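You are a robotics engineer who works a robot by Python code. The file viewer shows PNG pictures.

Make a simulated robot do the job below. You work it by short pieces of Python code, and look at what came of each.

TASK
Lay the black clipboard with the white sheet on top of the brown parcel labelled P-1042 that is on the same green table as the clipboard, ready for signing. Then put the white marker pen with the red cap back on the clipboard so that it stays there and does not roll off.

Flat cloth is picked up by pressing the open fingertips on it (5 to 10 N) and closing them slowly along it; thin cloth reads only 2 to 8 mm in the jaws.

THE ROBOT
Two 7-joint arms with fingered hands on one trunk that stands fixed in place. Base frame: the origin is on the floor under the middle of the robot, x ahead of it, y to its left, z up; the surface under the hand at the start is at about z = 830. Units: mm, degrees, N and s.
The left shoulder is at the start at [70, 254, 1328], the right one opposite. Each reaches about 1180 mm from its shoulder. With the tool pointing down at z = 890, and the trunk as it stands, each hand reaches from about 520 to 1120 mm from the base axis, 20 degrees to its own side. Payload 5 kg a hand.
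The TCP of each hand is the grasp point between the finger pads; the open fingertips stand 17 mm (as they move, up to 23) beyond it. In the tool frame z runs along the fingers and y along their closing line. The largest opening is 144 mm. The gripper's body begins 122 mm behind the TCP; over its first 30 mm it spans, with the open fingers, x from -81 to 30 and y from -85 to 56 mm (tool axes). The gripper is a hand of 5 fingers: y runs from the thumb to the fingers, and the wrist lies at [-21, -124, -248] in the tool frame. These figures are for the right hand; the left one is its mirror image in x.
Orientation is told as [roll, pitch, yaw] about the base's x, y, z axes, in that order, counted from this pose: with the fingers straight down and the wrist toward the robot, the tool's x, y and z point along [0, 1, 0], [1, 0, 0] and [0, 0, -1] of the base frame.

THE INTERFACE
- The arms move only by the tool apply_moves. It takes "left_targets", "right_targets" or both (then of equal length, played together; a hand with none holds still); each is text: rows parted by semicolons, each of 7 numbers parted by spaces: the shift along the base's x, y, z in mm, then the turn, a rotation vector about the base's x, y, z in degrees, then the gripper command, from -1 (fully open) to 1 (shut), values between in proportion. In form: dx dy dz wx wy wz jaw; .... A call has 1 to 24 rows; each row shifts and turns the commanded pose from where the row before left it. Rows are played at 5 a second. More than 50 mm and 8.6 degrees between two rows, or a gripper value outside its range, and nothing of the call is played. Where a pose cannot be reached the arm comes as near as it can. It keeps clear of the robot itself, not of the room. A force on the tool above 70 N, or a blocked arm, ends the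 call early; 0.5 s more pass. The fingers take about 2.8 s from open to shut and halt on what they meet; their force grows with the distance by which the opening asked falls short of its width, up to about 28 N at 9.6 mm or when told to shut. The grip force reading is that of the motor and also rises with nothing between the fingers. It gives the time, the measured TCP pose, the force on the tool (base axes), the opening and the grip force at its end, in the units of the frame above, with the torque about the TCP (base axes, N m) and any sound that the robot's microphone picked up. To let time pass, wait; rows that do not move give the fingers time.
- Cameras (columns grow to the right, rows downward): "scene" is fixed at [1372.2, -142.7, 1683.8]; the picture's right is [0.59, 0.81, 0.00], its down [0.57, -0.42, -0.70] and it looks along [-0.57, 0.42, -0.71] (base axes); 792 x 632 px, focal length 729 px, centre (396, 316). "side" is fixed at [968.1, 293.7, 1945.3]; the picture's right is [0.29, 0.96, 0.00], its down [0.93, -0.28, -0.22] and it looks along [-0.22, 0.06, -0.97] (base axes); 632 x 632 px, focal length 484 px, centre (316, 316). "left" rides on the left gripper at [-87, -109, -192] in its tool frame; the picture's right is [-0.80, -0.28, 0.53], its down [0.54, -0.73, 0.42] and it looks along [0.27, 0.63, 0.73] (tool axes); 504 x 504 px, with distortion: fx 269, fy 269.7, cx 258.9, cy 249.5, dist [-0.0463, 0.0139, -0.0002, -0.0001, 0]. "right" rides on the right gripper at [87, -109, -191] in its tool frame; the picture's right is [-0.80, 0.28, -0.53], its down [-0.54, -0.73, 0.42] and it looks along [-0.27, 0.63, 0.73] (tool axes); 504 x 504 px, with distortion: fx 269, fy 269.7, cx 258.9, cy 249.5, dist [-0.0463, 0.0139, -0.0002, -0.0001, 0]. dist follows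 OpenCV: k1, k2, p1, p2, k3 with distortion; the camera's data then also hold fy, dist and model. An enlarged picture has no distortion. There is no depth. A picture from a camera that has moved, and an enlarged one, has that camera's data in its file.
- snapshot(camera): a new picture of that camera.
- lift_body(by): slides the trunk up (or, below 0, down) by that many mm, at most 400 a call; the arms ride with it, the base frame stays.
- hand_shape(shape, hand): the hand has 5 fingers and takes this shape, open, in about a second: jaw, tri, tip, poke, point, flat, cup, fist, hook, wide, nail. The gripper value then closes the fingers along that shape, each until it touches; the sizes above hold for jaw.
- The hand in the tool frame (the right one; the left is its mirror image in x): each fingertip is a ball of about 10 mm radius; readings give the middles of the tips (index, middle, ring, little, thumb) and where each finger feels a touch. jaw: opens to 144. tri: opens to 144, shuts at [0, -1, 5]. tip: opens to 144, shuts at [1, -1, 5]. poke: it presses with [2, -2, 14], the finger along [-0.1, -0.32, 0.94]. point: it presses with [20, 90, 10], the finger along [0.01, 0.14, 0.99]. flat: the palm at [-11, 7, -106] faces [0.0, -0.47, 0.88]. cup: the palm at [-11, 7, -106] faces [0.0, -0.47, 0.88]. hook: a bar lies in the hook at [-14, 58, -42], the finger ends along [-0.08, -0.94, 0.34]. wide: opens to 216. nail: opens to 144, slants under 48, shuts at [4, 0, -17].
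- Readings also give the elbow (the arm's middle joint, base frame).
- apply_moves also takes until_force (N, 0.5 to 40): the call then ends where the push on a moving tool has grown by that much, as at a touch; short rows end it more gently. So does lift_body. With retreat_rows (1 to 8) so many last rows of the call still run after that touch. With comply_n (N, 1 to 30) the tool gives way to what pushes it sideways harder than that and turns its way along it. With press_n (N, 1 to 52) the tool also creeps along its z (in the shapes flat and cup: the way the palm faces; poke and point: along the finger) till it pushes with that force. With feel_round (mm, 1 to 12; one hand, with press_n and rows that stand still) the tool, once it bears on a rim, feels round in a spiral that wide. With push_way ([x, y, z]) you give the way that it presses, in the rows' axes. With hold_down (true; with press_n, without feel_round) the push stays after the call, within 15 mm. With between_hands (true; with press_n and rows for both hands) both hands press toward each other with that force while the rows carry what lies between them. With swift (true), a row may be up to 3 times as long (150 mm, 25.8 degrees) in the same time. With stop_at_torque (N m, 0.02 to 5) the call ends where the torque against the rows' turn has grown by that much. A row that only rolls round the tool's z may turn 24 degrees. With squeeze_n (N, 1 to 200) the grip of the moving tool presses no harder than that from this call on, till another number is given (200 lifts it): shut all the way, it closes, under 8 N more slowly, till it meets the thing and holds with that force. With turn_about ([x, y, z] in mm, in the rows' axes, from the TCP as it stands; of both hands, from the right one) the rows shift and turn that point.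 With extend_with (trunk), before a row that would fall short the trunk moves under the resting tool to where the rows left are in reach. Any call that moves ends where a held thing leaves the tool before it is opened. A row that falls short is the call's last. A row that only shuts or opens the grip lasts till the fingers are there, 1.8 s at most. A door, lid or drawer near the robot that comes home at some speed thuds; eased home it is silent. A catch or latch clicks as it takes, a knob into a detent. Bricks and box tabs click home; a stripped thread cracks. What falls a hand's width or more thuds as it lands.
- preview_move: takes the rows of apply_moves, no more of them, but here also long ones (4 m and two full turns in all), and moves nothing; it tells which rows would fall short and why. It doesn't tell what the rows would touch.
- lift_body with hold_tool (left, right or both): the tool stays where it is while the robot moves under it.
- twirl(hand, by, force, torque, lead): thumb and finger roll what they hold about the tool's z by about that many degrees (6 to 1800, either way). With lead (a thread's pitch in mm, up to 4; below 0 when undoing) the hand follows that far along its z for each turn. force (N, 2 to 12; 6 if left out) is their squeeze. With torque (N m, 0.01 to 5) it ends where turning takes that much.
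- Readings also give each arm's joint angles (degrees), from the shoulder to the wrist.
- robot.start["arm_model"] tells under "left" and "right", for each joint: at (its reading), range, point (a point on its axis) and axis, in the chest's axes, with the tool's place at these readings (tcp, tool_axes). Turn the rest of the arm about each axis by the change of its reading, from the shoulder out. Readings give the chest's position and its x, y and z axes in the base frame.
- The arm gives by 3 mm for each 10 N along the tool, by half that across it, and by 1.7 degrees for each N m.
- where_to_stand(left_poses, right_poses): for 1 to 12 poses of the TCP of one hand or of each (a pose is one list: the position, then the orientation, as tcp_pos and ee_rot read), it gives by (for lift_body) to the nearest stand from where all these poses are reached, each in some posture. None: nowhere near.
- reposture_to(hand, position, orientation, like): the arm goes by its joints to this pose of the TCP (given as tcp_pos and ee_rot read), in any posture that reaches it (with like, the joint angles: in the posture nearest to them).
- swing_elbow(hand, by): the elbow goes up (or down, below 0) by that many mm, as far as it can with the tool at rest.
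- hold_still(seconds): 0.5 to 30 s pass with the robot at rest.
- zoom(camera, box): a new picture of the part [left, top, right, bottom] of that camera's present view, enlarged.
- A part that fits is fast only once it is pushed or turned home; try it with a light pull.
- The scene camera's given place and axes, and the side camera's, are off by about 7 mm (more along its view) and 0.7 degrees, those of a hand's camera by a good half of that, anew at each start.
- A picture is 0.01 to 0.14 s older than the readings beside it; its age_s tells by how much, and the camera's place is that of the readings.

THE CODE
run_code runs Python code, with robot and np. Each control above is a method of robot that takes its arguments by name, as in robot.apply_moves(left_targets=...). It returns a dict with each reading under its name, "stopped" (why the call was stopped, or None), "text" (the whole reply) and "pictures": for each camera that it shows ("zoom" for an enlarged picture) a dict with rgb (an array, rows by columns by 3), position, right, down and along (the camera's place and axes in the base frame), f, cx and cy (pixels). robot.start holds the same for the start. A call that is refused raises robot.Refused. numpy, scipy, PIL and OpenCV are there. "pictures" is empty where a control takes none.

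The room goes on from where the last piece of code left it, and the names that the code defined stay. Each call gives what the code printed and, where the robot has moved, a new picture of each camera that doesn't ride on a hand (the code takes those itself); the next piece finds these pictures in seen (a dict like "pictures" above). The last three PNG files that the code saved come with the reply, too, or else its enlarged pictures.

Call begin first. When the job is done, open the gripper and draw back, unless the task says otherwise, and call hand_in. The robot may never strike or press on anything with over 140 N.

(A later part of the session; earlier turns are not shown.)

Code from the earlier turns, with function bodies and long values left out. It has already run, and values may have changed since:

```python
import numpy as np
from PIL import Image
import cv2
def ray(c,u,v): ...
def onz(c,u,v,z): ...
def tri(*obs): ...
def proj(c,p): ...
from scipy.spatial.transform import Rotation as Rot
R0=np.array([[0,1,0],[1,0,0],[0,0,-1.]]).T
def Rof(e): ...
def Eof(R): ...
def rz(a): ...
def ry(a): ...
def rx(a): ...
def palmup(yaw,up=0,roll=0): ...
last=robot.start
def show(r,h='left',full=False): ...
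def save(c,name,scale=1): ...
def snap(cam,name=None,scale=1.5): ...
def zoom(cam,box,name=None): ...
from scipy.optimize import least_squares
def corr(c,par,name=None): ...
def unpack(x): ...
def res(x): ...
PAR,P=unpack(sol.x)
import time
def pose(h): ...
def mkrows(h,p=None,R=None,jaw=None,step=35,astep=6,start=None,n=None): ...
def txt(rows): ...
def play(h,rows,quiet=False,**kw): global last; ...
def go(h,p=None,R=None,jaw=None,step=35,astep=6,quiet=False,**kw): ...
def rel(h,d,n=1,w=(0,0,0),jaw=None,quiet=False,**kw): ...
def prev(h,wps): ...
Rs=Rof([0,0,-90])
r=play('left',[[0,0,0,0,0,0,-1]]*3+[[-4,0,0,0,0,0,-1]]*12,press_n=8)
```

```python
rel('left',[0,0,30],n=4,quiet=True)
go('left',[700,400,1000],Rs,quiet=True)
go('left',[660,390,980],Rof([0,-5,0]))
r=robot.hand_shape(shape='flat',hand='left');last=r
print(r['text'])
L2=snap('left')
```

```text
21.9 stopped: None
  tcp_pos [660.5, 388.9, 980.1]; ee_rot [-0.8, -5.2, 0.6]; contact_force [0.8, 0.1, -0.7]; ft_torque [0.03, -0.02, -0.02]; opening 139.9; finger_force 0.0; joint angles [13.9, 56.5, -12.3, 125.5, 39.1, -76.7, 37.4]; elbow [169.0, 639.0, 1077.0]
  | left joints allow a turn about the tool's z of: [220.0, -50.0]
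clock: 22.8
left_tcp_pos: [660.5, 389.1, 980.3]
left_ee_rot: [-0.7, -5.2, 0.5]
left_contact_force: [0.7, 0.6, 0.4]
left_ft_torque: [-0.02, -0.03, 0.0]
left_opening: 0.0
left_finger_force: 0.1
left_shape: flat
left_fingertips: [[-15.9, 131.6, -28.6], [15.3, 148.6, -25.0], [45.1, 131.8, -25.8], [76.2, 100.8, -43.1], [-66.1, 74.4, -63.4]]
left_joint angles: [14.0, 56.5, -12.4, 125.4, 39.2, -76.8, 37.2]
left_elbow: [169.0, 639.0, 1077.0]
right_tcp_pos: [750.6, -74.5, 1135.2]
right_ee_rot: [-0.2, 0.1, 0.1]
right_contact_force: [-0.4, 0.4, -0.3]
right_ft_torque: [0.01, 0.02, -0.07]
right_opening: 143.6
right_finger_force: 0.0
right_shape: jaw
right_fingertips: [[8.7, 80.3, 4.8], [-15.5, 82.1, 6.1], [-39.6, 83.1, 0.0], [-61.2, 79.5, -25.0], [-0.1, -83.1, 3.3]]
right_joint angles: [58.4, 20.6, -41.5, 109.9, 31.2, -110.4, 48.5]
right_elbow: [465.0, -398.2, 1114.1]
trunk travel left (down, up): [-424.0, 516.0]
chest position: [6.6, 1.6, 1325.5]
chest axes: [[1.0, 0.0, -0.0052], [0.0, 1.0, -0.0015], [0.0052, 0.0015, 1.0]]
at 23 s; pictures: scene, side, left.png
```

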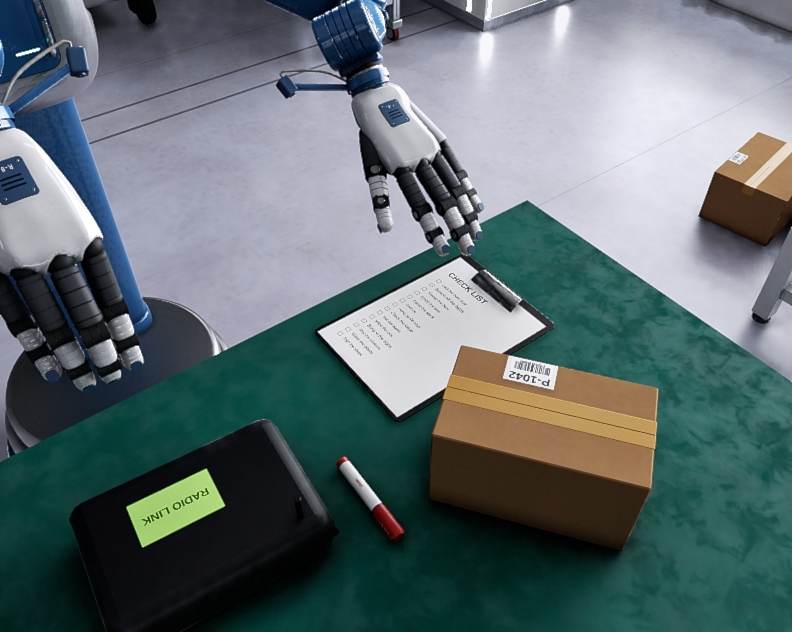

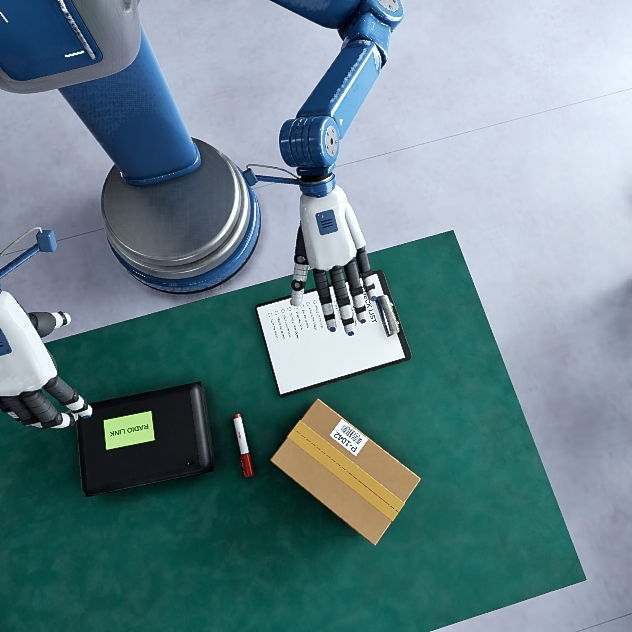

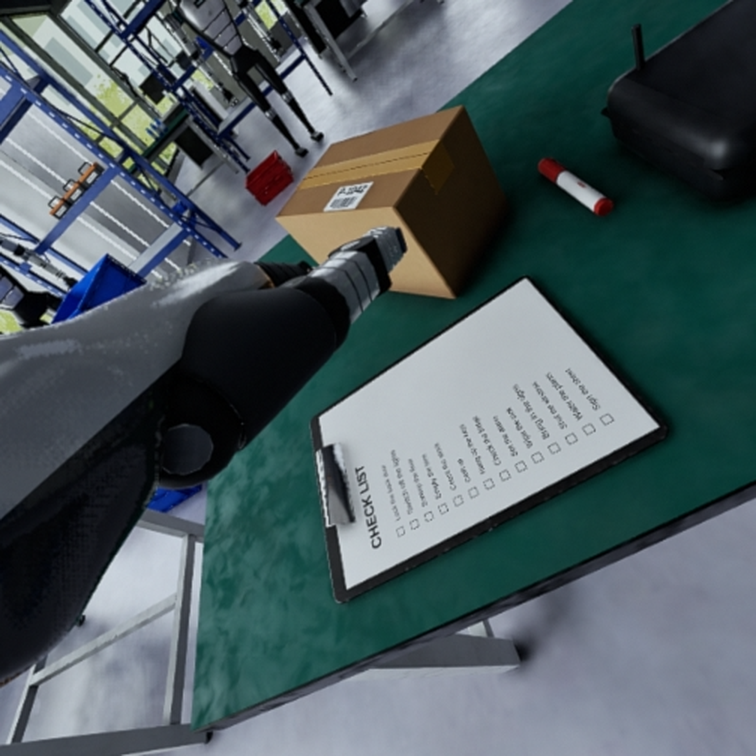

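```python
def align(R,n_tool,target):
    a=R@n_tool/np.linalg.norm(n_tool);b=np.array(target,float);ax=np.cross(a,b)
    return Rot.from_rotvec(ax/np.linalg.norm(ax)*np.arctan2(np.linalg.norm(ax),a@b)).as_matrix()@R
T=np.array(last['left_fingertips'])[:3]
n=np.cross(T[1]-T[0],T[2]-T[0]);n*=np.sign(n[2])
Rf=align(R0,n,[0,0,-1]);print(Eof(Rf))
cT=T.mean(0)
pf=np.array([815,400,843])-Rf@cT;print(pf)
go('left',pf+[0,0,16],Rf,step=20)
r=rel('left',[0,0,-26],n=13,until_force=5)
r=play('left',[[0,0,0,0,0,0,-1]]*4+[[-4,0,0,0,0,0,-1]]*8,press_n=10,push_way=[0,0,-1])
print(r['left_fingertips'])
L3=snap('left')
```

```text
[ 2.6 -7.3 -0.2]
[682.2 386.8 798.6]
25.7 stopped: None
  tcp_pos [680.2, 385.7, 815.0]; ee_rot [2.6, -7.1, -0.3]; contact_force [-0.9, 1.0, 0.1]; ft_torque [-0.01, 0.03, 0.03]; opening 0.0; finger_force 0.0; joint angles [6.5, 48.3, -19.7, 114.3, 21.7, -61.6, 35.1]; elbow [138.7, 594.7, 1012.6]
  | left joints allow a turn about the tool's z of: [220.0, -120.0]
28.8 stopped: None
  tcp_pos [680.9, 386.6, 790.8]; ee_rot [2.6, -8.2, -0.2]; contact_force [-1.0, 0.7, 3.6]; ft_torque [0.0, -0.53, 0.08]; opening 0.0; finger_force 0.0; joint angles [4.8, 47.1, -19.9, 112.4, 19.1, -58.2, 35.3]; elbow [132.9, 589.5, 1003.7]
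  | left_touch: [-, [15.8, 150.5, -21.5], -, -, -]
  | left joints allow a turn about the tool's z of: [220.0, -130.0]
31.7 stopped: None
  tcp_pos [652.7, 386.6, 787.2]; ee_rot [2.9, -9.7, -0.7]; contact_force [5.4, -0.8, 11.0]; ft_torque [0.12, -1.37, -0.1]; opening 136.0; finger_force 0.1; joint angles [-0.7, 48.3, -17.9, 115.8, 16.1, -55.9, 37.4]; elbow [101.2, 594.8, 1007.5]
  | left_touch: [[-17.1, 134.4, -25.8], [15.8, 151.3, -21.7], -, -, -]
  | left joints allow a turn about the tool's z of: [220.0, -120.0]
[[-16.7, 136.0, -34.6], [15.3, 152.4, -29.5], [46.4, 138.1, -33.7], [78.4, 107.5, -51.9], [-57.4, 79.8, -65.9]]
at 32 s; pictures: scene, side, left.png
```

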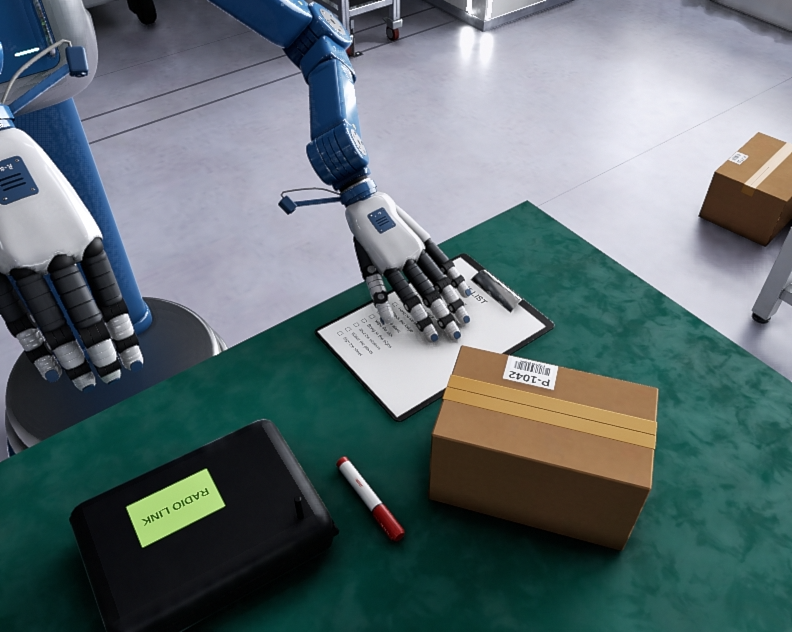

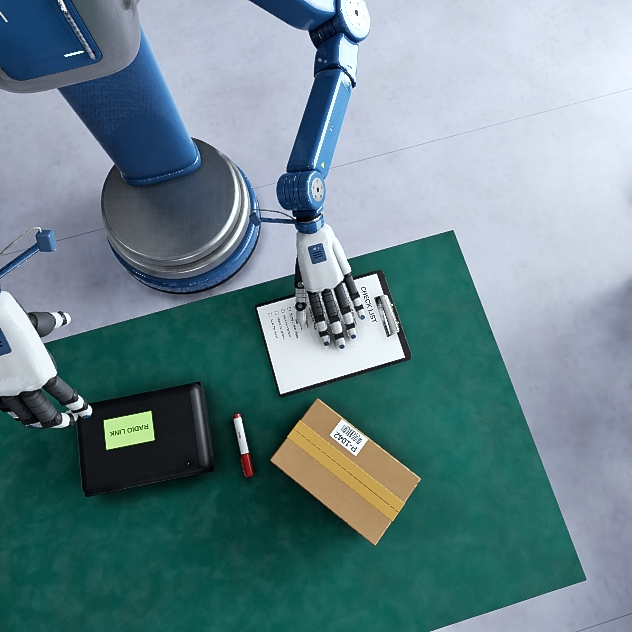

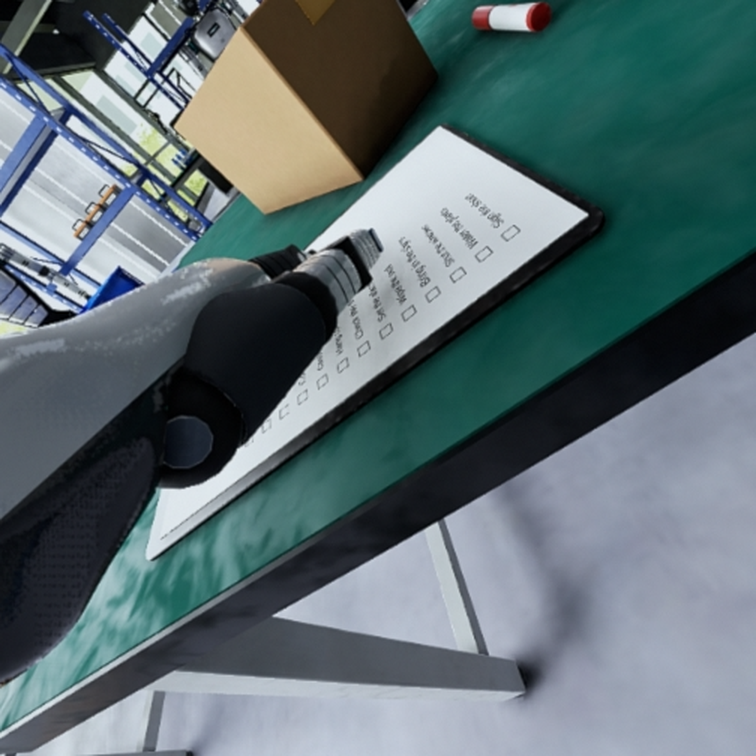

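```python
rel('left',[0,0,40],n=4,quiet=True)
go('left',[740,400,960],Rof([0,5,0]),step=25,quiet=True)
r=robot.hand_shape(shape='jaw',hand='left');last=r
for j in [-0.5,0,0.3,0.6,0.9,0.3]:
    r=rel('left',[0,0,0],n=2,jaw=j,quiet=True);print(j,r['left_opening'],r['left_fingertips'])
show(r)
```

```text
-0.5 108.3 [[-8.4, 63.5, 6.4], [16.0, 64.3, 5.9], [38.9, 65.4, -0.1], [61.5, 67.2, -19.1], [0.5, -65.1, 3.5]]
0 71.8 [[-9.1, 44.5, 5.3], [15.4, 45.4, 6.5], [39.0, 47.6, 0.0], [59.7, 50.1, -17.0], [0.0, -47.0, 3.6]]
0.3 50.6 [[-8.0, 35.1, 5.6], [15.0, 34.8, 5.1], [38.8, 36.0, 0.8], [60.0, 39.5, -17.1], [0.5, -36.3, 4.3]]
0.6 28.5 [[-7.9, 24.9, 5.4], [16.0, 25.1, 6.0], [39.4, 25.2, -0.3], [61.1, 28.5, -17.5], [0.4, -26.8, 3.9]]
0.9 8.4 [[-8.3, 14.4, 5.0], [16.6, 14.2, 4.9], [39.4, 13.5, -0.8], [59.9, 16.7, -17.0], [-0.7, -14.3, 4.0]]
0.3 49.7 [[-9.4, 35.4, 5.9], [16.2, 35.3, 5.0], [39.4, 36.1, -0.9], [59.9, 39.1, -16.3], [-0.8, -35.5, 3.7]]
46.0 stopped: None
  tcp_pos [740.8, 399.6, 958.6]; ee_rot [0.0, 4.9, -0.1]; contact_force [0.1, -0.5, 1.1]; ft_torque [0.02, 0.0, 0.01]; opening 49.7; finger_force 0.0; joint angles [30.9, 47.4, -21.3, 106.6, 42.8, -85.2, 26.4]; elbow [265.8, 590.8, 1063.5]
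  | left joints allow a turn about the tool's z of: [190.0, -140.0]
at 46 s; pictures: scene, side
```

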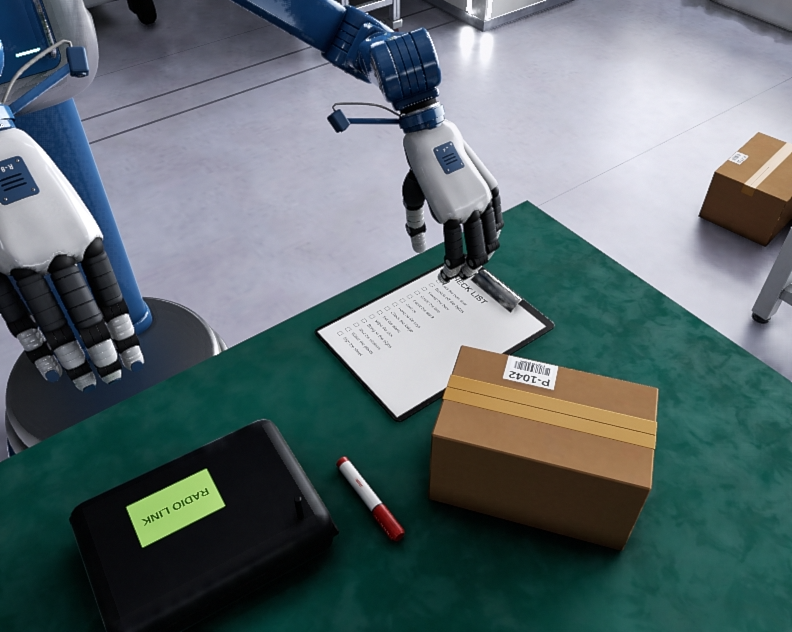

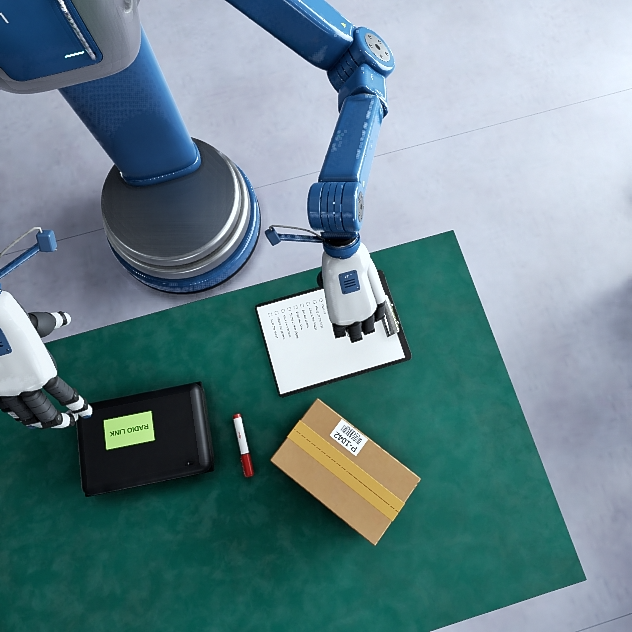

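```python
Rh=Rof([0,8,0])
go('left',[866,402,930],Rh,step=25,quiet=True)
go('left',[866,402,862],Rh,step=15)
r=rel('left',[0,0,-18],n=9,until_force=4)
r=play('left',[[0,0,0,0,0,0,0.3]]*3+[[-3,0,0,0,0,0,0.3]]*16,press_n=5)
print(r['left_fingertips'])
L3=snap('left')
```

```text
49.0 stopped: None
  tcp_pos [866.6, 400.0, 859.9]; ee_rot [0.1, 7.9, -0.1]; contact_force [0.4, 0.1, 0.5]; ft_torque [-0.01, -0.03, 0.03]; opening 49.6; finger_force 0.1; joint angles [41.6, 35.0, -28.7, 77.4, 37.8, -75.2, 15.4]; elbow [353.9, 509.6, 1052.0]
  | left joints allow a turn about the tool's z of: [80.0, -120.0]
51.2 stopped: stopped in row 9 (left hand): the force on the tool changed by as much as was asked; the commanded pose now lies on the row's line, as far along as the tool got
  tcp_pos [866.0, 400.1, 851.7]; ee_rot [0.0, 7.8, -0.1]; contact_force [0.1, -1.5, 0.7]; ft_torque [-0.02, -0.07, -0.02]; opening 51.2; finger_force 0.0; joint angles [41.1, 34.8, -28.7, 76.9, 37.5, -74.2, 15.2]; elbow [352.2, 505.7, 1050.0]
  | left_touch: [[-14.1, 36.0, 17.1], -, -, -, -]
  | left joints allow a turn about the tool's z of: [80.0, -110.0]
  | stopped in row 9 (left hand): the force on the tool changed by as much as was asked; the commanded pose now lies on the row's line, as far along as the tool got
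55.5 stopped: None
  tcp_pos [820.1, 400.3, 853.2]; ee_rot [0.0, 7.4, -0.1]; contact_force [2.7, -0.1, 2.7]; ft_torque [0.08, -0.14, -0.02]; opening 49.9; finger_force 0.0; joint angles [35.2, 38.6, -26.8, 86.6, 37.9, -75.9, 18.8]; elbow [311.7, 531.8, 1038.0]
  | left_touch: [[-8.9, 31.9, 14.4], [16.6, 30.6, 14.6], -, -, -]
  | left joints allow a turn about the tool's z of: [100.0, -140.0]
[[-9.1, 35.0, 6.0], [15.9, 35.5, 5.3], [39.4, 36.1, -0.9], [59.9, 39.1, -16.3], [-0.8, -35.5, 3.7]]
at 56 s; pictures: scene, side, left.png
```

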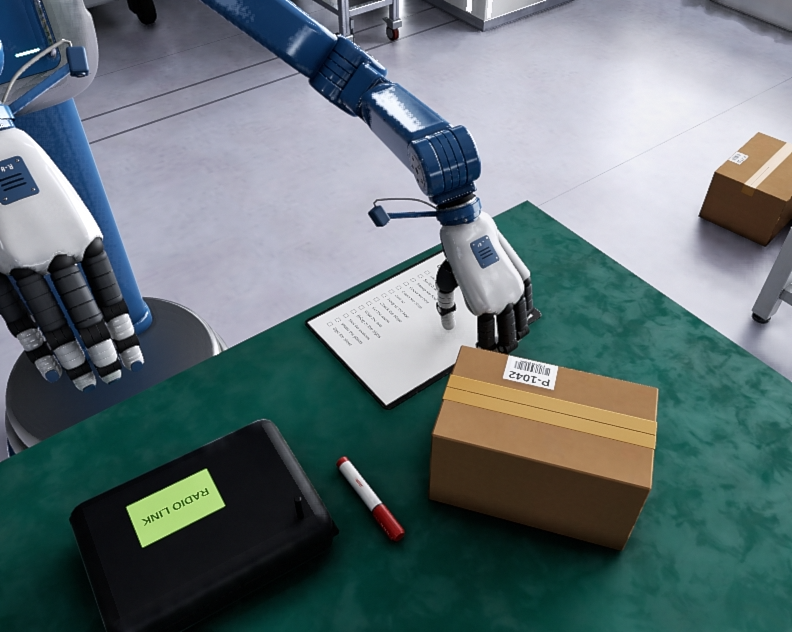

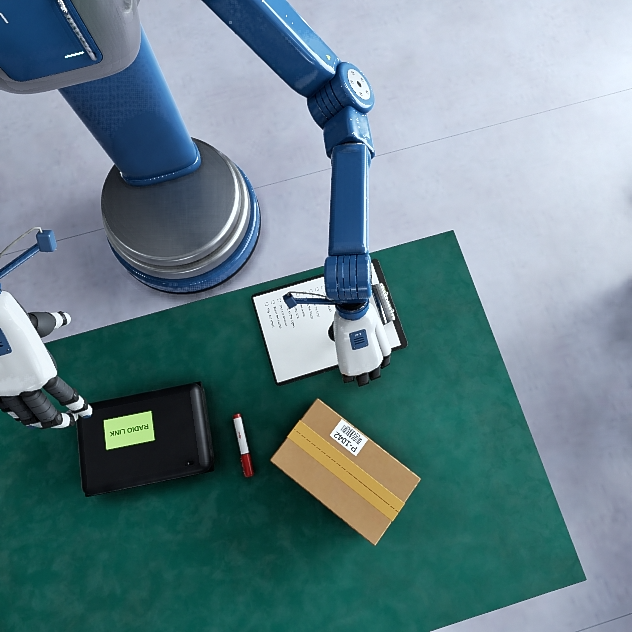

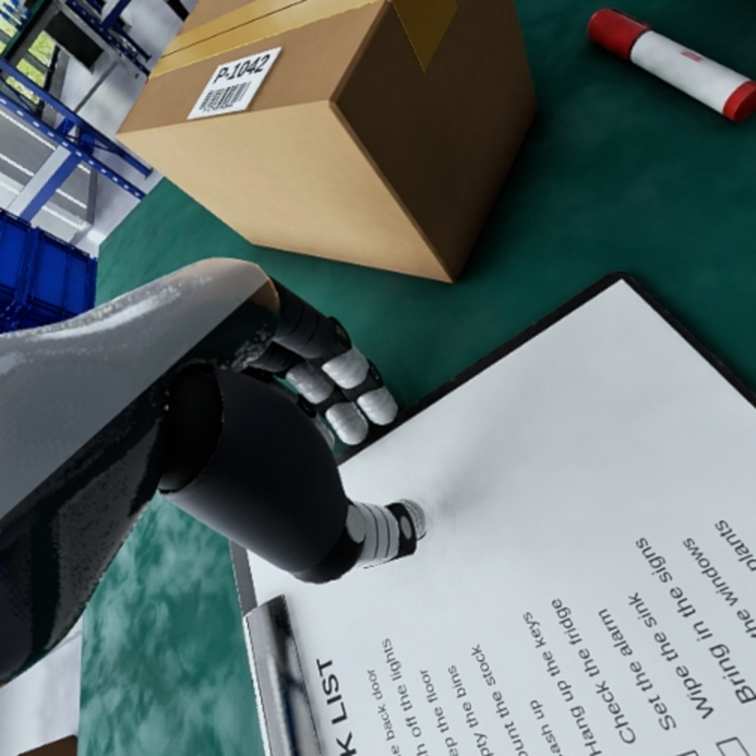

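```python
def sheet(z=833,box=[200,200,440,440],cam='side',name='a.png',thr=150):
    c=zoom(cam,box);cc=corr(c,PAR,cam)
    im=np.asarray(c['rgb']).astype('uint8')
    Image.fromarray(im).save(name)
    return cc
def ortho(cc,z,x0,x1,y0,y1,name,sc=2,grid=50):
    xs=np.arange(x0,x1,1/sc);ys=np.arange(y0,y1,1/sc)
    X,Y=np.meshgrid(xs,ys,indexing='ij')
    q=np.stack([X,Y,np.full_like(X,z)],-1)-cc['position']
    d=q@cc['along'];x=q@cc['right']/d;y=q@cc['down']/d
    if cc.get('dist') is not None:
        k1,k2=cc['dist'][:2];r2=x*x+y*y;s=1+k1*r2+k2*r2*r2;x,y=x*s,y*s
    u=cc['cx']+cc['f']*x;v=cc['cy']+cc.get('fy',cc['f'])*y
    o=cv2.remap(np.asarray(cc['rgb']).astype('uint8'),u.astype('float32'),v.astype('float32'),cv2.INTER_LINEAR)
    g=o.copy()
    for a in range(int(np.ceil(x0/grid)*grid),int(x1),grid):
        cv2.line(g,(0,int((a-x0)*sc)),(g.shape[1],int((a-x0)*sc)),(255,255,0),1)
    for a in range(int(np.ceil(y0/grid)*grid),int(y1),grid):
        cv2.line(g,(int((a-y0)*sc),0),(int((a-y0)*sc),g.shape[0]),(255,255,0),1)
    g=cv2.addWeighted(o,0.7,g,0.3,0)
    for a in range(int(np.ceil(x0/grid)*grid),int(x1),grid): cv2.putText(g,str(a),(2,int((a-x0)*sc)+4),0,0.4,(255,60,60),1)
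    for a in range(int(np.ceil(y0/grid)*grid),int(y1),grid): cv2.putText(g,str(a),(int((a-y0)*sc)-12,12),0,0.4,(255,60,60),1)
    Image.fromarray(g).save(name);return o
r=play('left',[[-4,0,0,0,0,0,0.3]]*13,press_n=5)
cc=sheet();ortho(cc,833,480,920,180,620,'a.png');
```

```text
58.5 stopped: None
  tcp_pos [768.7, 399.1, 853.1]; ee_rot [-0.1, 7.3, -0.2]; contact_force [4.0, -0.3, 4.9]; ft_torque [-0.02, -0.26, -0.04]; opening 49.7; finger_force 0.1; joint angles [28.9, 42.4, -24.6, 95.8, 38.5, -77.1, 22.5]; elbow [270.6, 560.2, 1032.4]
  | left_touch: [[-8.0, 34.6, 14.9], [14.0, 34.7, 16.4], -, -, -]
  | left joints allow a turn about the tool's z of: [150.0, -70.0]
at 59 s; pictures: scene, side, a.png
```

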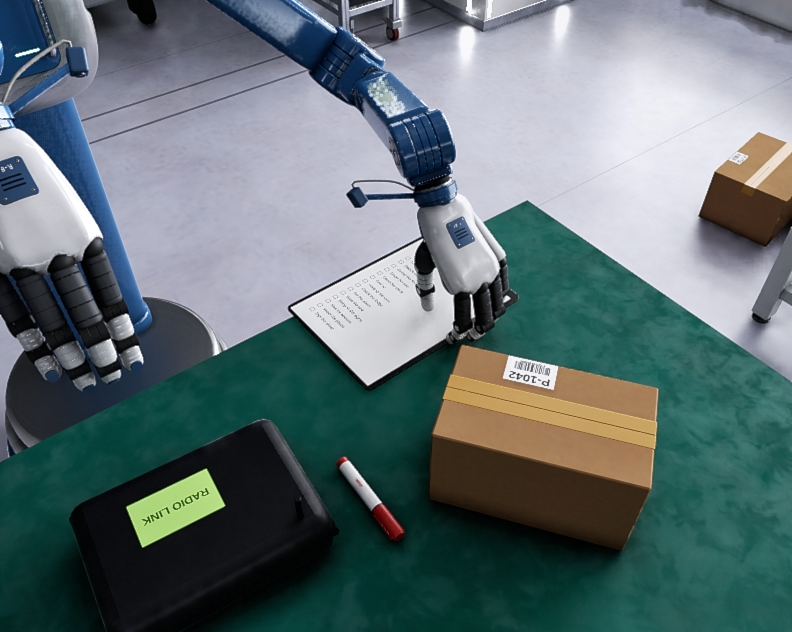

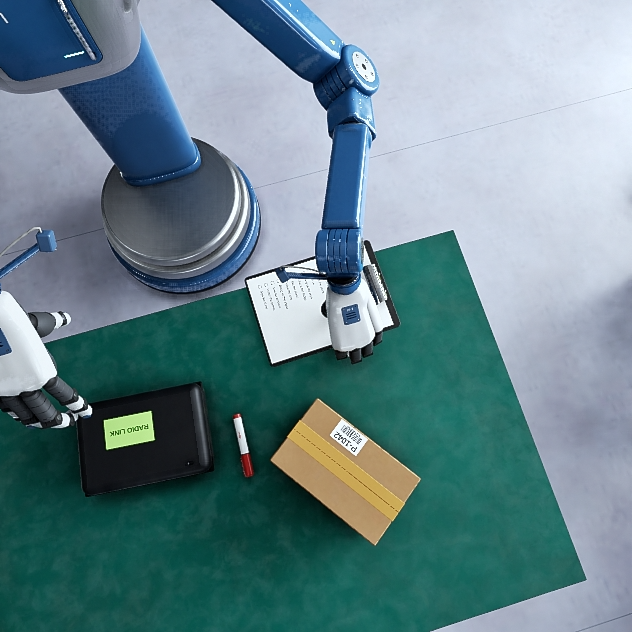

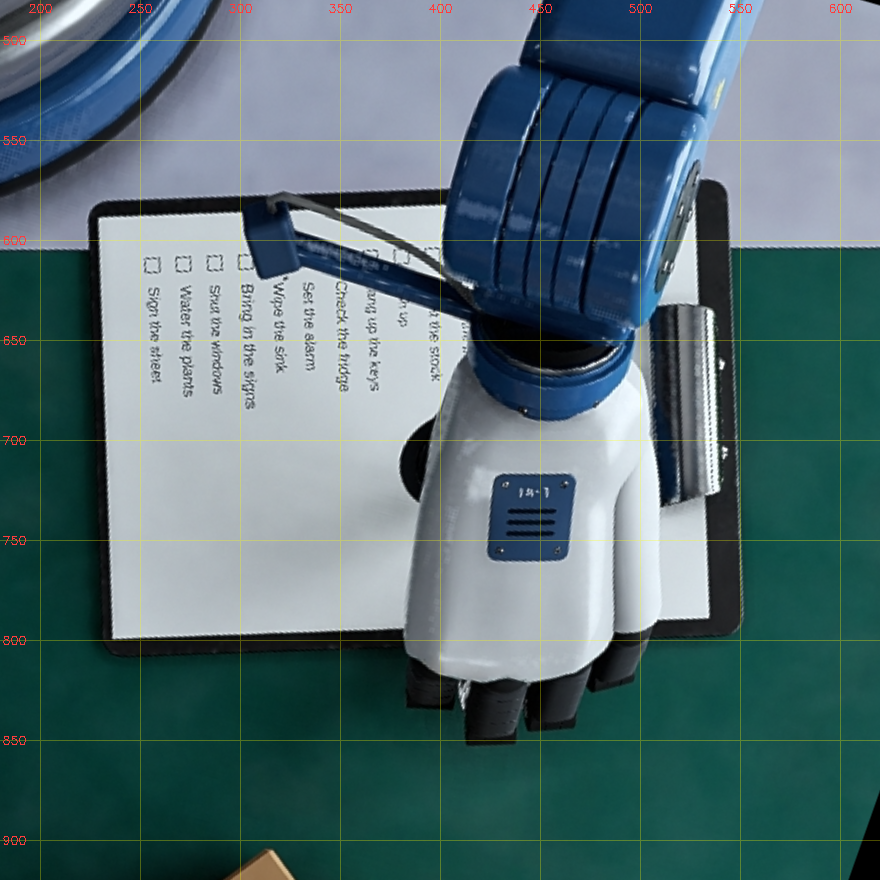

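```python
rel('left',[0,0,12],n=2,quiet=True)
go('left',[787,385,862],Rh,step=10,quiet=True)
r=rel('left',[0,0,-18],n=9,until_force=4)
r=rel('left',[0,0,-1.5],n=1)
r=play('left',[[-3,0,0,0,0,0,0.3]]*20)
cc=sheet();ortho(cc,833,480,920,180,620,'a.png');
```

```text
62.3 stopped: stopped in row 7 (left hand): the force on the tool changed by as much as was asked; the commanded pose now lies on the row's line, as far along as the tool got
  tcp_pos [787.4, 386.3, 852.4]; ee_rot [0.2, 7.8, 0.6]; contact_force [-0.7, 0.4, 2.0]; ft_torque [0.04, -0.05, 0.0]; opening 51.1; finger_force 0.1; joint angles [31.7, 39.9, -26.2, 92.8, 36.8, -78.0, 22.6]; elbow [290.5, 544.2, 1028.1]
  | left_touch: [[-13.2, 35.8, 16.9], -, -, -, -]
  | left joints allow a turn about the tool's z of: [120.0, -160.0]
  | stopped in row 7 (left hand): the force on the tool changed by as much as was asked; the commanded pose now lies on the row's line, as far along as the tool got
62.9 stopped: None
  tcp_pos [787.4, 384.3, 852.6]; ee_rot [0.2, 7.7, 0.7]; contact_force [-1.4, 1.8, 4.8]; ft_torque [-0.05, -0.12, 0.01]; opening 49.9; finger_force 0.0; joint angles [31.7, 39.8, -26.2, 92.7, 36.7, -77.9, 22.6]; elbow [290.5, 544.2, 1028.1]
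  | left_touch: [[-13.6, 35.9, 18.3], -, -, -, -]
  | left joints allow a turn about the tool's z of: [120.0, -160.0]
67.2 stopped: None
  tcp_pos [728.3, 384.7, 852.8]; ee_rot [0.1, 7.5, 0.5]; contact_force [1.6, 0.1, 0.5]; ft_torque [-0.01, -0.08, 0.05]; opening 51.1; finger_force 0.0; joint angles [24.5, 44.1, -23.6, 102.8, 37.2, -79.0, 26.7]; elbow [242.9, 570.4, 1024.9]
  | left_touch: [[-14.3, 36.7, 17.0], [9.7, 29.8, 16.0], -, -, -]
  | left joints allow a turn about the tool's z of: [190.0, -60.0]
at 67 s; pictures: scene, side, a.png
```

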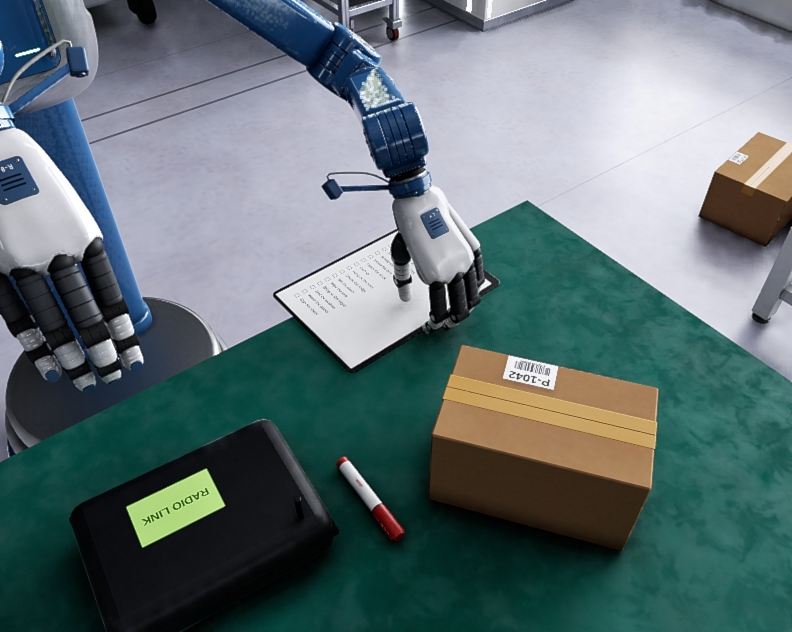

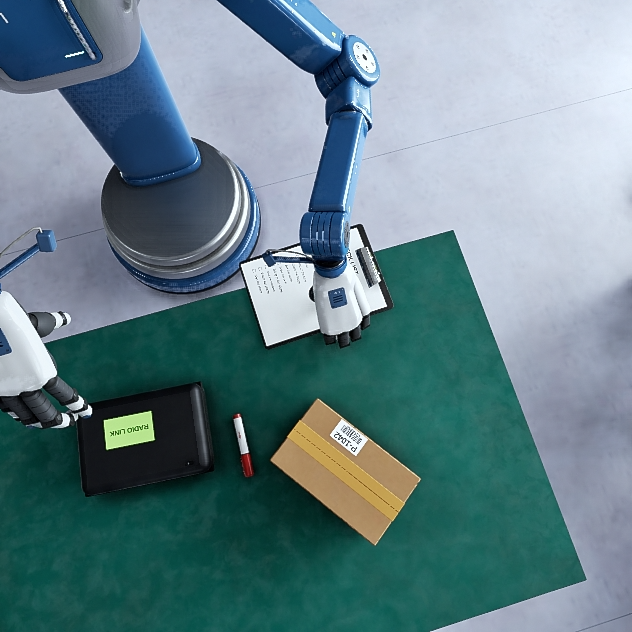

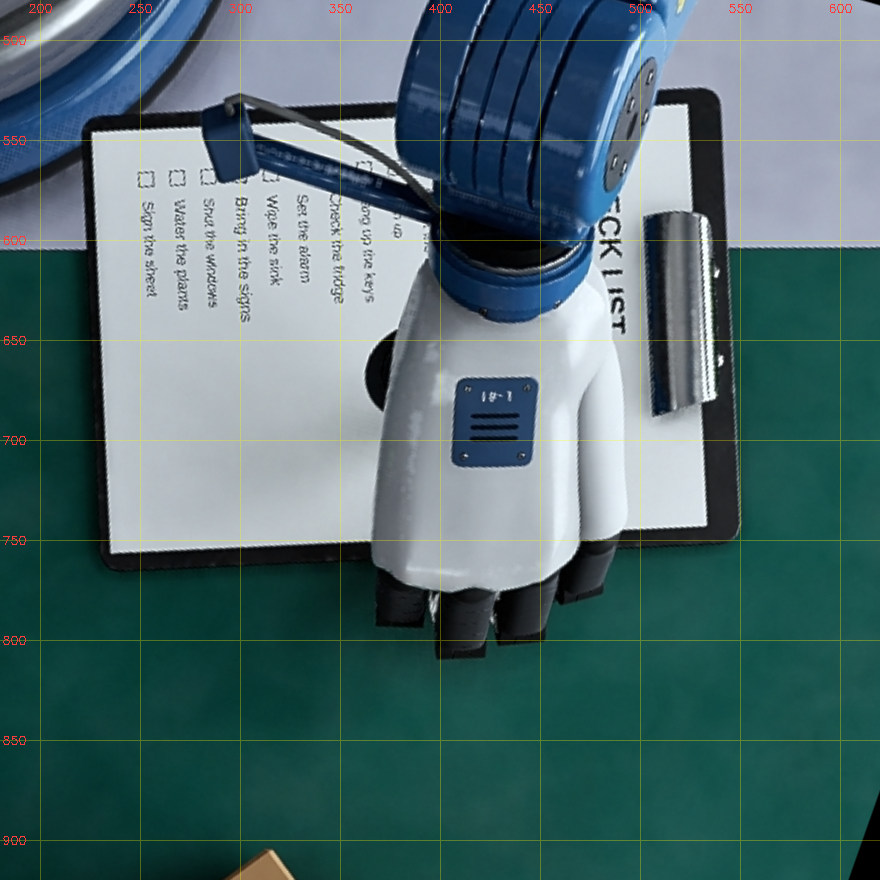

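```python
rel('left',[4,0,0],n=1,quiet=True)
rel('left',[0,0,60],n=4,quiet=True)
go('left',[600,560,1080],R0)
AM=robot.start['arm_model']
def fk(h,q,chest=None,pts=False):
    m=AM[h];Rm=np.eye(3);t=np.zeros(3);out=[]
    for i in range(7):
        p=np.array(m['point'][i]);a=np.array(m['axis'][i]);a=a/np.linalg.norm(a)
        out.append(Rm@p+t)
        Ri=Rot.from_rotvec(a*(q[i]-m['at'][i]),degrees=True).as_matrix()
        t=Rm@(p-Ri@p)+t;Rm=Rm@Ri
    C=np.array(last['chest axes']).T;c=np.array(last['chest position'] if chest is None else chest)
    p=C@(Rm@np.array(m['tcp'])+t)+c;R=C@Rm@np.array(m['tool_axes']).T
    if pts: return p,R,[C@o+c for o in out]
    return p,R
p,R=fk('left',last['left_joint angles']);print(p,Eof(R))
def ik(h,p,R,q0,chest=None,w=0.02):
    rg=np.array(AM[h]['range']);q0=np.clip(q0,rg[:,0]+1.01,rg[:,1]-1.01)
    def f(q):
        a,b=fk(h,q,chest)
        return np.concatenate([a-p,5*Rot.from_matrix(b@R.T).as_rotvec(degrees=True),w*(q-q0)])
    s=least_squares(f,q0,bounds=(rg[:,0]+1,rg[:,1]-1),max_nfev=60)
    return s.x,np.linalg.norm(s.fun[:6])
rng=np.random.default_rng(0);rg=np.array(AM['left']['range'])
for dz in [-100,-200]:
  ch=np.array(last['chest position'])+[0,0,dz]
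  print('dz',dz)
  for i in range(10):
    q0=rg[:,0]+(rg[:,1]-rg[:,0])*rng.uniform(.15,.85,7)
    q,e=ik('left',np.array([560,395,832]),palmup(3,10),q0,ch)
    if e<2:
        qq=q;ok=True
        for s in np.linspace(0,1,7)[1:]:
            qq,e2=ik('left',np.array([560,395,1030])*(1-s)+s*np.array([1005,397,1000]),palmup(3-s*57,10),qq,ch)
        print(q,fk('left',q,ch,True)[2][3],'->',qq,round(e2,1))
cc=sheet();ortho(cc,833,480,920,180,620,'a.png');
```

```text
71.9 stopped: None
  tcp_pos [599.6, 560.6, 1083.1]; ee_rot [-0.2, 0.2, -0.1]; contact_force [-0.5, -0.2, 0.7]; ft_torque [0.01, 0.03, 0.02]; opening 49.6; finger_force 0.1; joint angles [-2.9, 66.2, 21.6, 119.4, 64.0, -81.6, 18.7]; elbow [93.9, 685.8, 1146.7]
  | left joints allow a turn about the tool's z of: [190.0, -70.0]
[ 594.6  559.1 1087.1] [-0.1 -0.2 -0.2]
dz -100
[  59.1   77.4 -115.6  136.3  -31.1  -67.1  -67.8] [ 176.6  705.  1145.1] -> [  99.8   39.6 -144.3   48.9   27.6   52.  -105.7] 0.0
[ -32.2   38.5   -1.5  136.3   -9.8  -44.3 -133.1] [-95.7 546.  897.6] -> [  99.8   39.6 -144.3   48.9   27.6   52.  -105.7] 0.0
[ -27.9    3.8   15.   136.3 -163.    46.9   -6.4] [-117.9  295.2  798.3] -> [  53.3   25.6    1.5   48.9 -106.7   81.5  -68.6] 0.0
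[ -27.9    3.8   15.1  136.3 -163.    46.9   -6.5] [-117.8  295.   798.2] -> [  53.3   25.6    1.5   48.9 -106.7   81.5  -68.6] 0.0
[ -18.5  -19.3   29.   136.3 -151.8   57.5  -37.7] [-42.7 116.2 792.5] -> [  54.9   17.7   19.7   48.9 -124.9   89.3  -72.4] 0.0
[  6.8  76.7 -58.7 136.3 -29.7 -60.9 -79.5] [ 104.4  703.8 1093. ] -> [  99.8   39.6 -144.3   48.9   27.6   52.  -105.7] 0.0
[  47.1   78.3 -102.5  136.3  -30.9  -65.6  -70.5] [ 159.3  706.4 1133.2] -> [  99.8   39.6 -144.3   48.9   27.6   52.  -105.7] 0.0
[ 19.5  78.  -72.6 136.3 -30.2 -62.5 -76.3] [ 123.3  706.  1107.3] -> [  99.8   39.6 -144.3   48.9   27.6   52.  -105.7] 0.0
[-31.1  48.9  -7.5 136.3 163.   46.9  62. ] [-60.8 604.6 941.9] -> [-65.  129.7  40.4  76.4 163.  -28.2 111. ] 103.7
dz -200
at 72 s; pictures: scene, side, a.png
```

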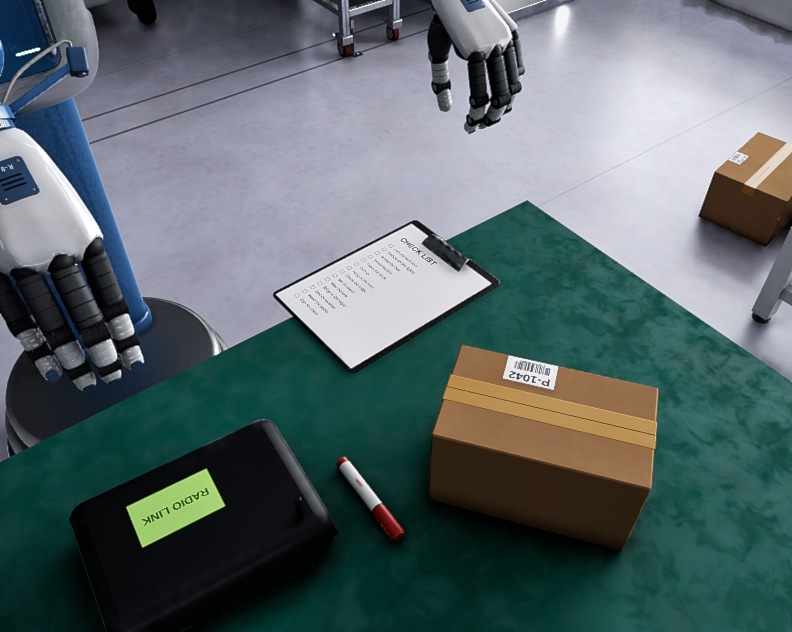

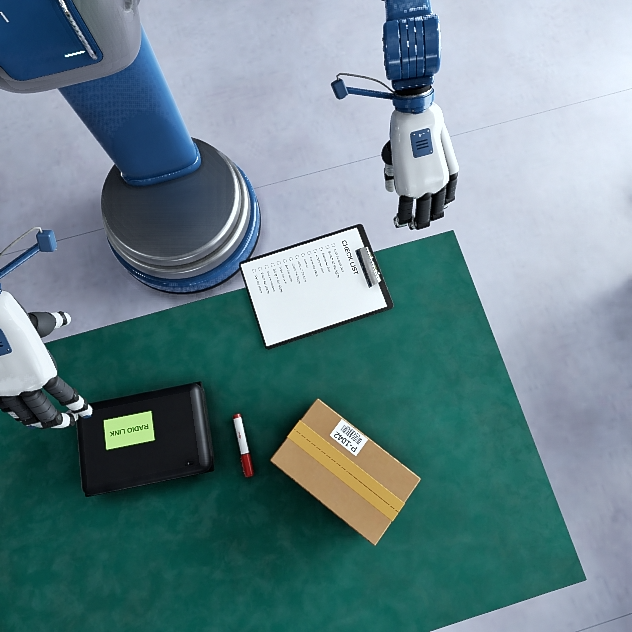

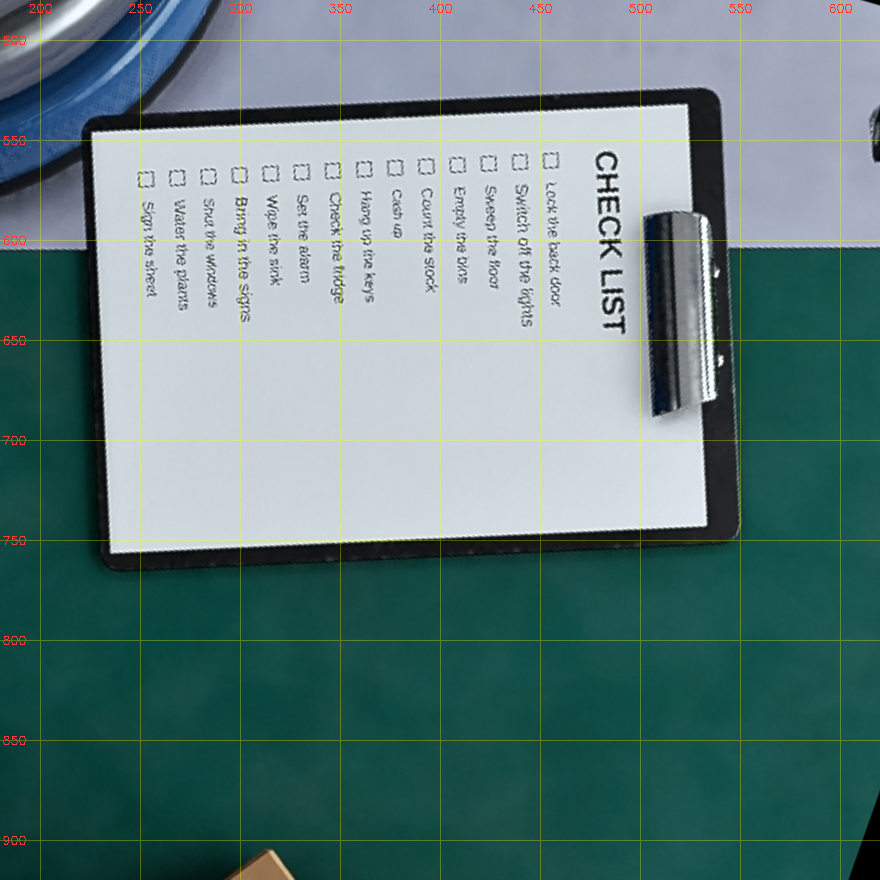

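```python
def fam(h,p,R,dz,N=24):
    ch=np.array(last['chest position'])+[0,0,dz];rg=np.array(AM[h]['range']);out=[]
    for i in range(N):
        q0=rg[:,0]+(rg[:,1]-rg[:,0])*rng.uniform(.1,.9,7)
        q,e=ik(h,np.array(p,float),R,q0,ch,w=0.003)
        if e<1.5:
            el=fk(h,q,ch,True)[2][3]
            out.append((q,el,np.minimum(q-rg[:,0],rg[:,1]-q).min()))
    out.sort(key=lambda o:(o[0][5]>0,o[1][2]))
    for q,el,m in out:
        if m>3: print('  ',q.round(0),el.round(0),round(m))
t=time.time()
print('pick');fam('left',[560,395,832],palmup(5,10),0,30)
print('mid');fam('left',[720,440,1040],palmup(-10,10),0)
print('place');fam('left',[1005,397,980],palmup(-52,10),-50)
print(time.time()-t)
```

```text
pick
   [-29.  -0.  14. 124.  17. -34. 169.] [-127.  262.  901.] 3
   [ -32.   20.    1.  124.   -8.  -32. -151.] [-131.  416.  934.] 20
   [ -27.   48.  -19.  124.  -33.  -43. -104.] [ -45.  593. 1022.] 20
   [ -26.   48.  -20.  124.  -33.  -44. -103.] [ -42.  596. 1024.] 20
   [164. 120. 144. 124. -37. -52. -87.] [  28.  649. 1075.] 3
   [ 19.  70. -79. 124. -38. -63. -70.] [ 141.  682. 1144.] 20
   [ 24.  70. -85. 124. -38. -65. -68.] [ 153.  682. 1150.] 20
   [  39.   70. -101.  124.  -38.  -68.  -64.] [ 187.  682. 1169.] 20
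   [  55.   67. -121.  124.  -37.  -72.  -58.] [ 232.  675. 1192.] 20
   [  69.   62. -138.  124.  -35.  -77.  -51.] [ 282.  659. 1216.] 9
   [ -27.   -6.   17.  124. -157.   36.  -22.] [-115.  217.  897.] 7
   [ -28.   -4.   16.  124. -160.   35.  -18.] [-120.  233.  898.] 4
   [-27.  46. -18. 124. 148.  42.  74.] [ -53.  584. 1015.] 16
   [ 20.  70. -80. 124. 142.  64. 111.] [ 144.  682. 1145.] 20
   [ 22.  70. -82. 124. 142.  64. 111.] [ 147.  682. 1147.] 20
   [  38.   70. -100.  124.  142.   68.  116.] [ 185.  682. 1168.] 20
mid
   [  8.  -1.  31. 124.  34. -79. 146.] [165. 265. 867.] 20
   [  9.  -3.  33. 124.  33. -81. 144.] [176. 246. 869.] 20
   [  2.  10.  24. 124.  37. -72. 158.] [119. 351. 870.] 14
   [  1.  13.  22. 124.  37. -69. 161.] [108. 375. 874.] 11
   [ 16. -13.  41. 124.  28. -87. 133.] [226. 176. 891.] 10
   [  20.   82.  -45.  124.    5.  -31. -104.] [ 125.  715. 1249.] 20
   [  80.   84. -109.  124.   -4.  -31.  -89.] [ 151.  717. 1300.] 20
   [ 99. -20. 130. 124. -22. -93.  47.] [ 518.  122. 1377.] 3
   [-52. 108.  15. 124. -21. -35. -62.] [ 210.  698. 1391.] 14
   [  -8.   43.    7.  124. -144.   49.   12.] [ 58. 577. 985.] 20
   [  -8.   46.    5.  124. -145.   47.   15.] [  58.  595. 1003.] 19
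   [  -9.   52.    2.  124. -147.   44.   22.] [  60.  624. 1037.] 17
   [  -8.   66.   -8.  124. -156.   36.   44.] [  79.  682. 1131.] 8
   [  -6.   70.  -11.  124. -159.   35.   50.] [  86.  691. 1154.] 5
   [  -6.   70.  -12.  124. -160.   35.   50.] [  87.  692. 1155.] 4
   [ 111.   -8.  143.  124.  151.   86. -148.] [ 517.  210. 1464.] 4
place
   [ 50.  23.   5.  47.  70. -78. 107.] [ 420.  442. 1025.] 37
   [ 64.   3.  66.  47.   8. -95.  86.] [ 496.  312. 1087.] 20
   [ 89.   6. 128.  47. -55. -84.  62.] [ 532.  333. 1245.] 19
   [  91.   41. -134.   47. -158.  -48.   73.] [ 442.  541. 1256.] 6
   [  91.   40. -137.   47. -155.  -49.   72.] [ 445.  538. 1260.] 9
   [  50.   24.    2.   46. -107.   77.  -73.] [ 417.  450. 1027.] 38
   [  50.   26.   -1.   46. -104.   76.  -73.] [ 414.  457. 1029.] 39
   [ 55.  38. -37.  46. -70.  61. -73.] [ 396.  529. 1080.] 44
   [ 55.  39. -40.  46. -68.  60. -74.] [ 396.  533. 1084.] 44
   [ 57.  41. -46.  46. -62.  58. -75.] [ 396.  541. 1096.] 44
   [ 58.  41. -47.  46. -62.  58. -75.] [ 396.  542. 1098.] 44
   [ 60.  42. -54.  46. -55.  56. -77.] [ 397.  549. 1112.] 44
   [ 60.  42. -55.  46. -55.  56. -77.] [ 397.  550. 1112.] 44
   [ 61.  43. -57.  46. -53.  55. -77.] [ 397.  552. 1116.] 44
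   [ 65.  44. -69.  46. -42.  52. -81.] [ 400.  560. 1139.] 44
   [ 74.  46. -89.  46. -23.  49. -88.] [ 408.  565. 1177.] 44
   [ 75.  46. -92.  46. -20.  48. -89.] [ 410.  565. 1183.] 44
   [ 76.  46. -94.  46. -18.  48. -90.] [ 411.  565. 1187.] 44
   [ 76.  46. -96.  46. -17.  48. -90.] [ 412.  565. 1189.] 44
   [ 77.  45. -98.  46. -14.  48. -91.] [ 414.  564. 1194.] 44
   [  90.   41. -133.   46.   21.   48. -106.] [ 441.  542. 1254.] 14
   [  91.   41. -134.   46.   22.   48. -107.] [ 442.  541. 1256.] 13
21.502793550491333
at 72 s; pictures: none, as the robot has not moved
```

```python
for P_ in ([[925,130,847,0,0,88]],[[925,130,847,0,0,88],[690,160,847,0,0,88]],[[1040,315,995,0,0,30]]):
    print(robot.where_to_stand(right_poses=P_)['text'])
print(robot.where_to_stand(left_poses=[[720,160,847,0,0,-90],[1050,322,995,0,0,-10]])['text'])
Za=corr(zoom('side',[160,360,330,530],'a.png'),PAR,'side')
Zb=corr(zoom('scene',[240,400,470,584],'b.png'),PAR,'scene')
```

```text
by: None
by: None
by: None
by: None
at 72 s; pictures: scene, side, a.png, b.png
```

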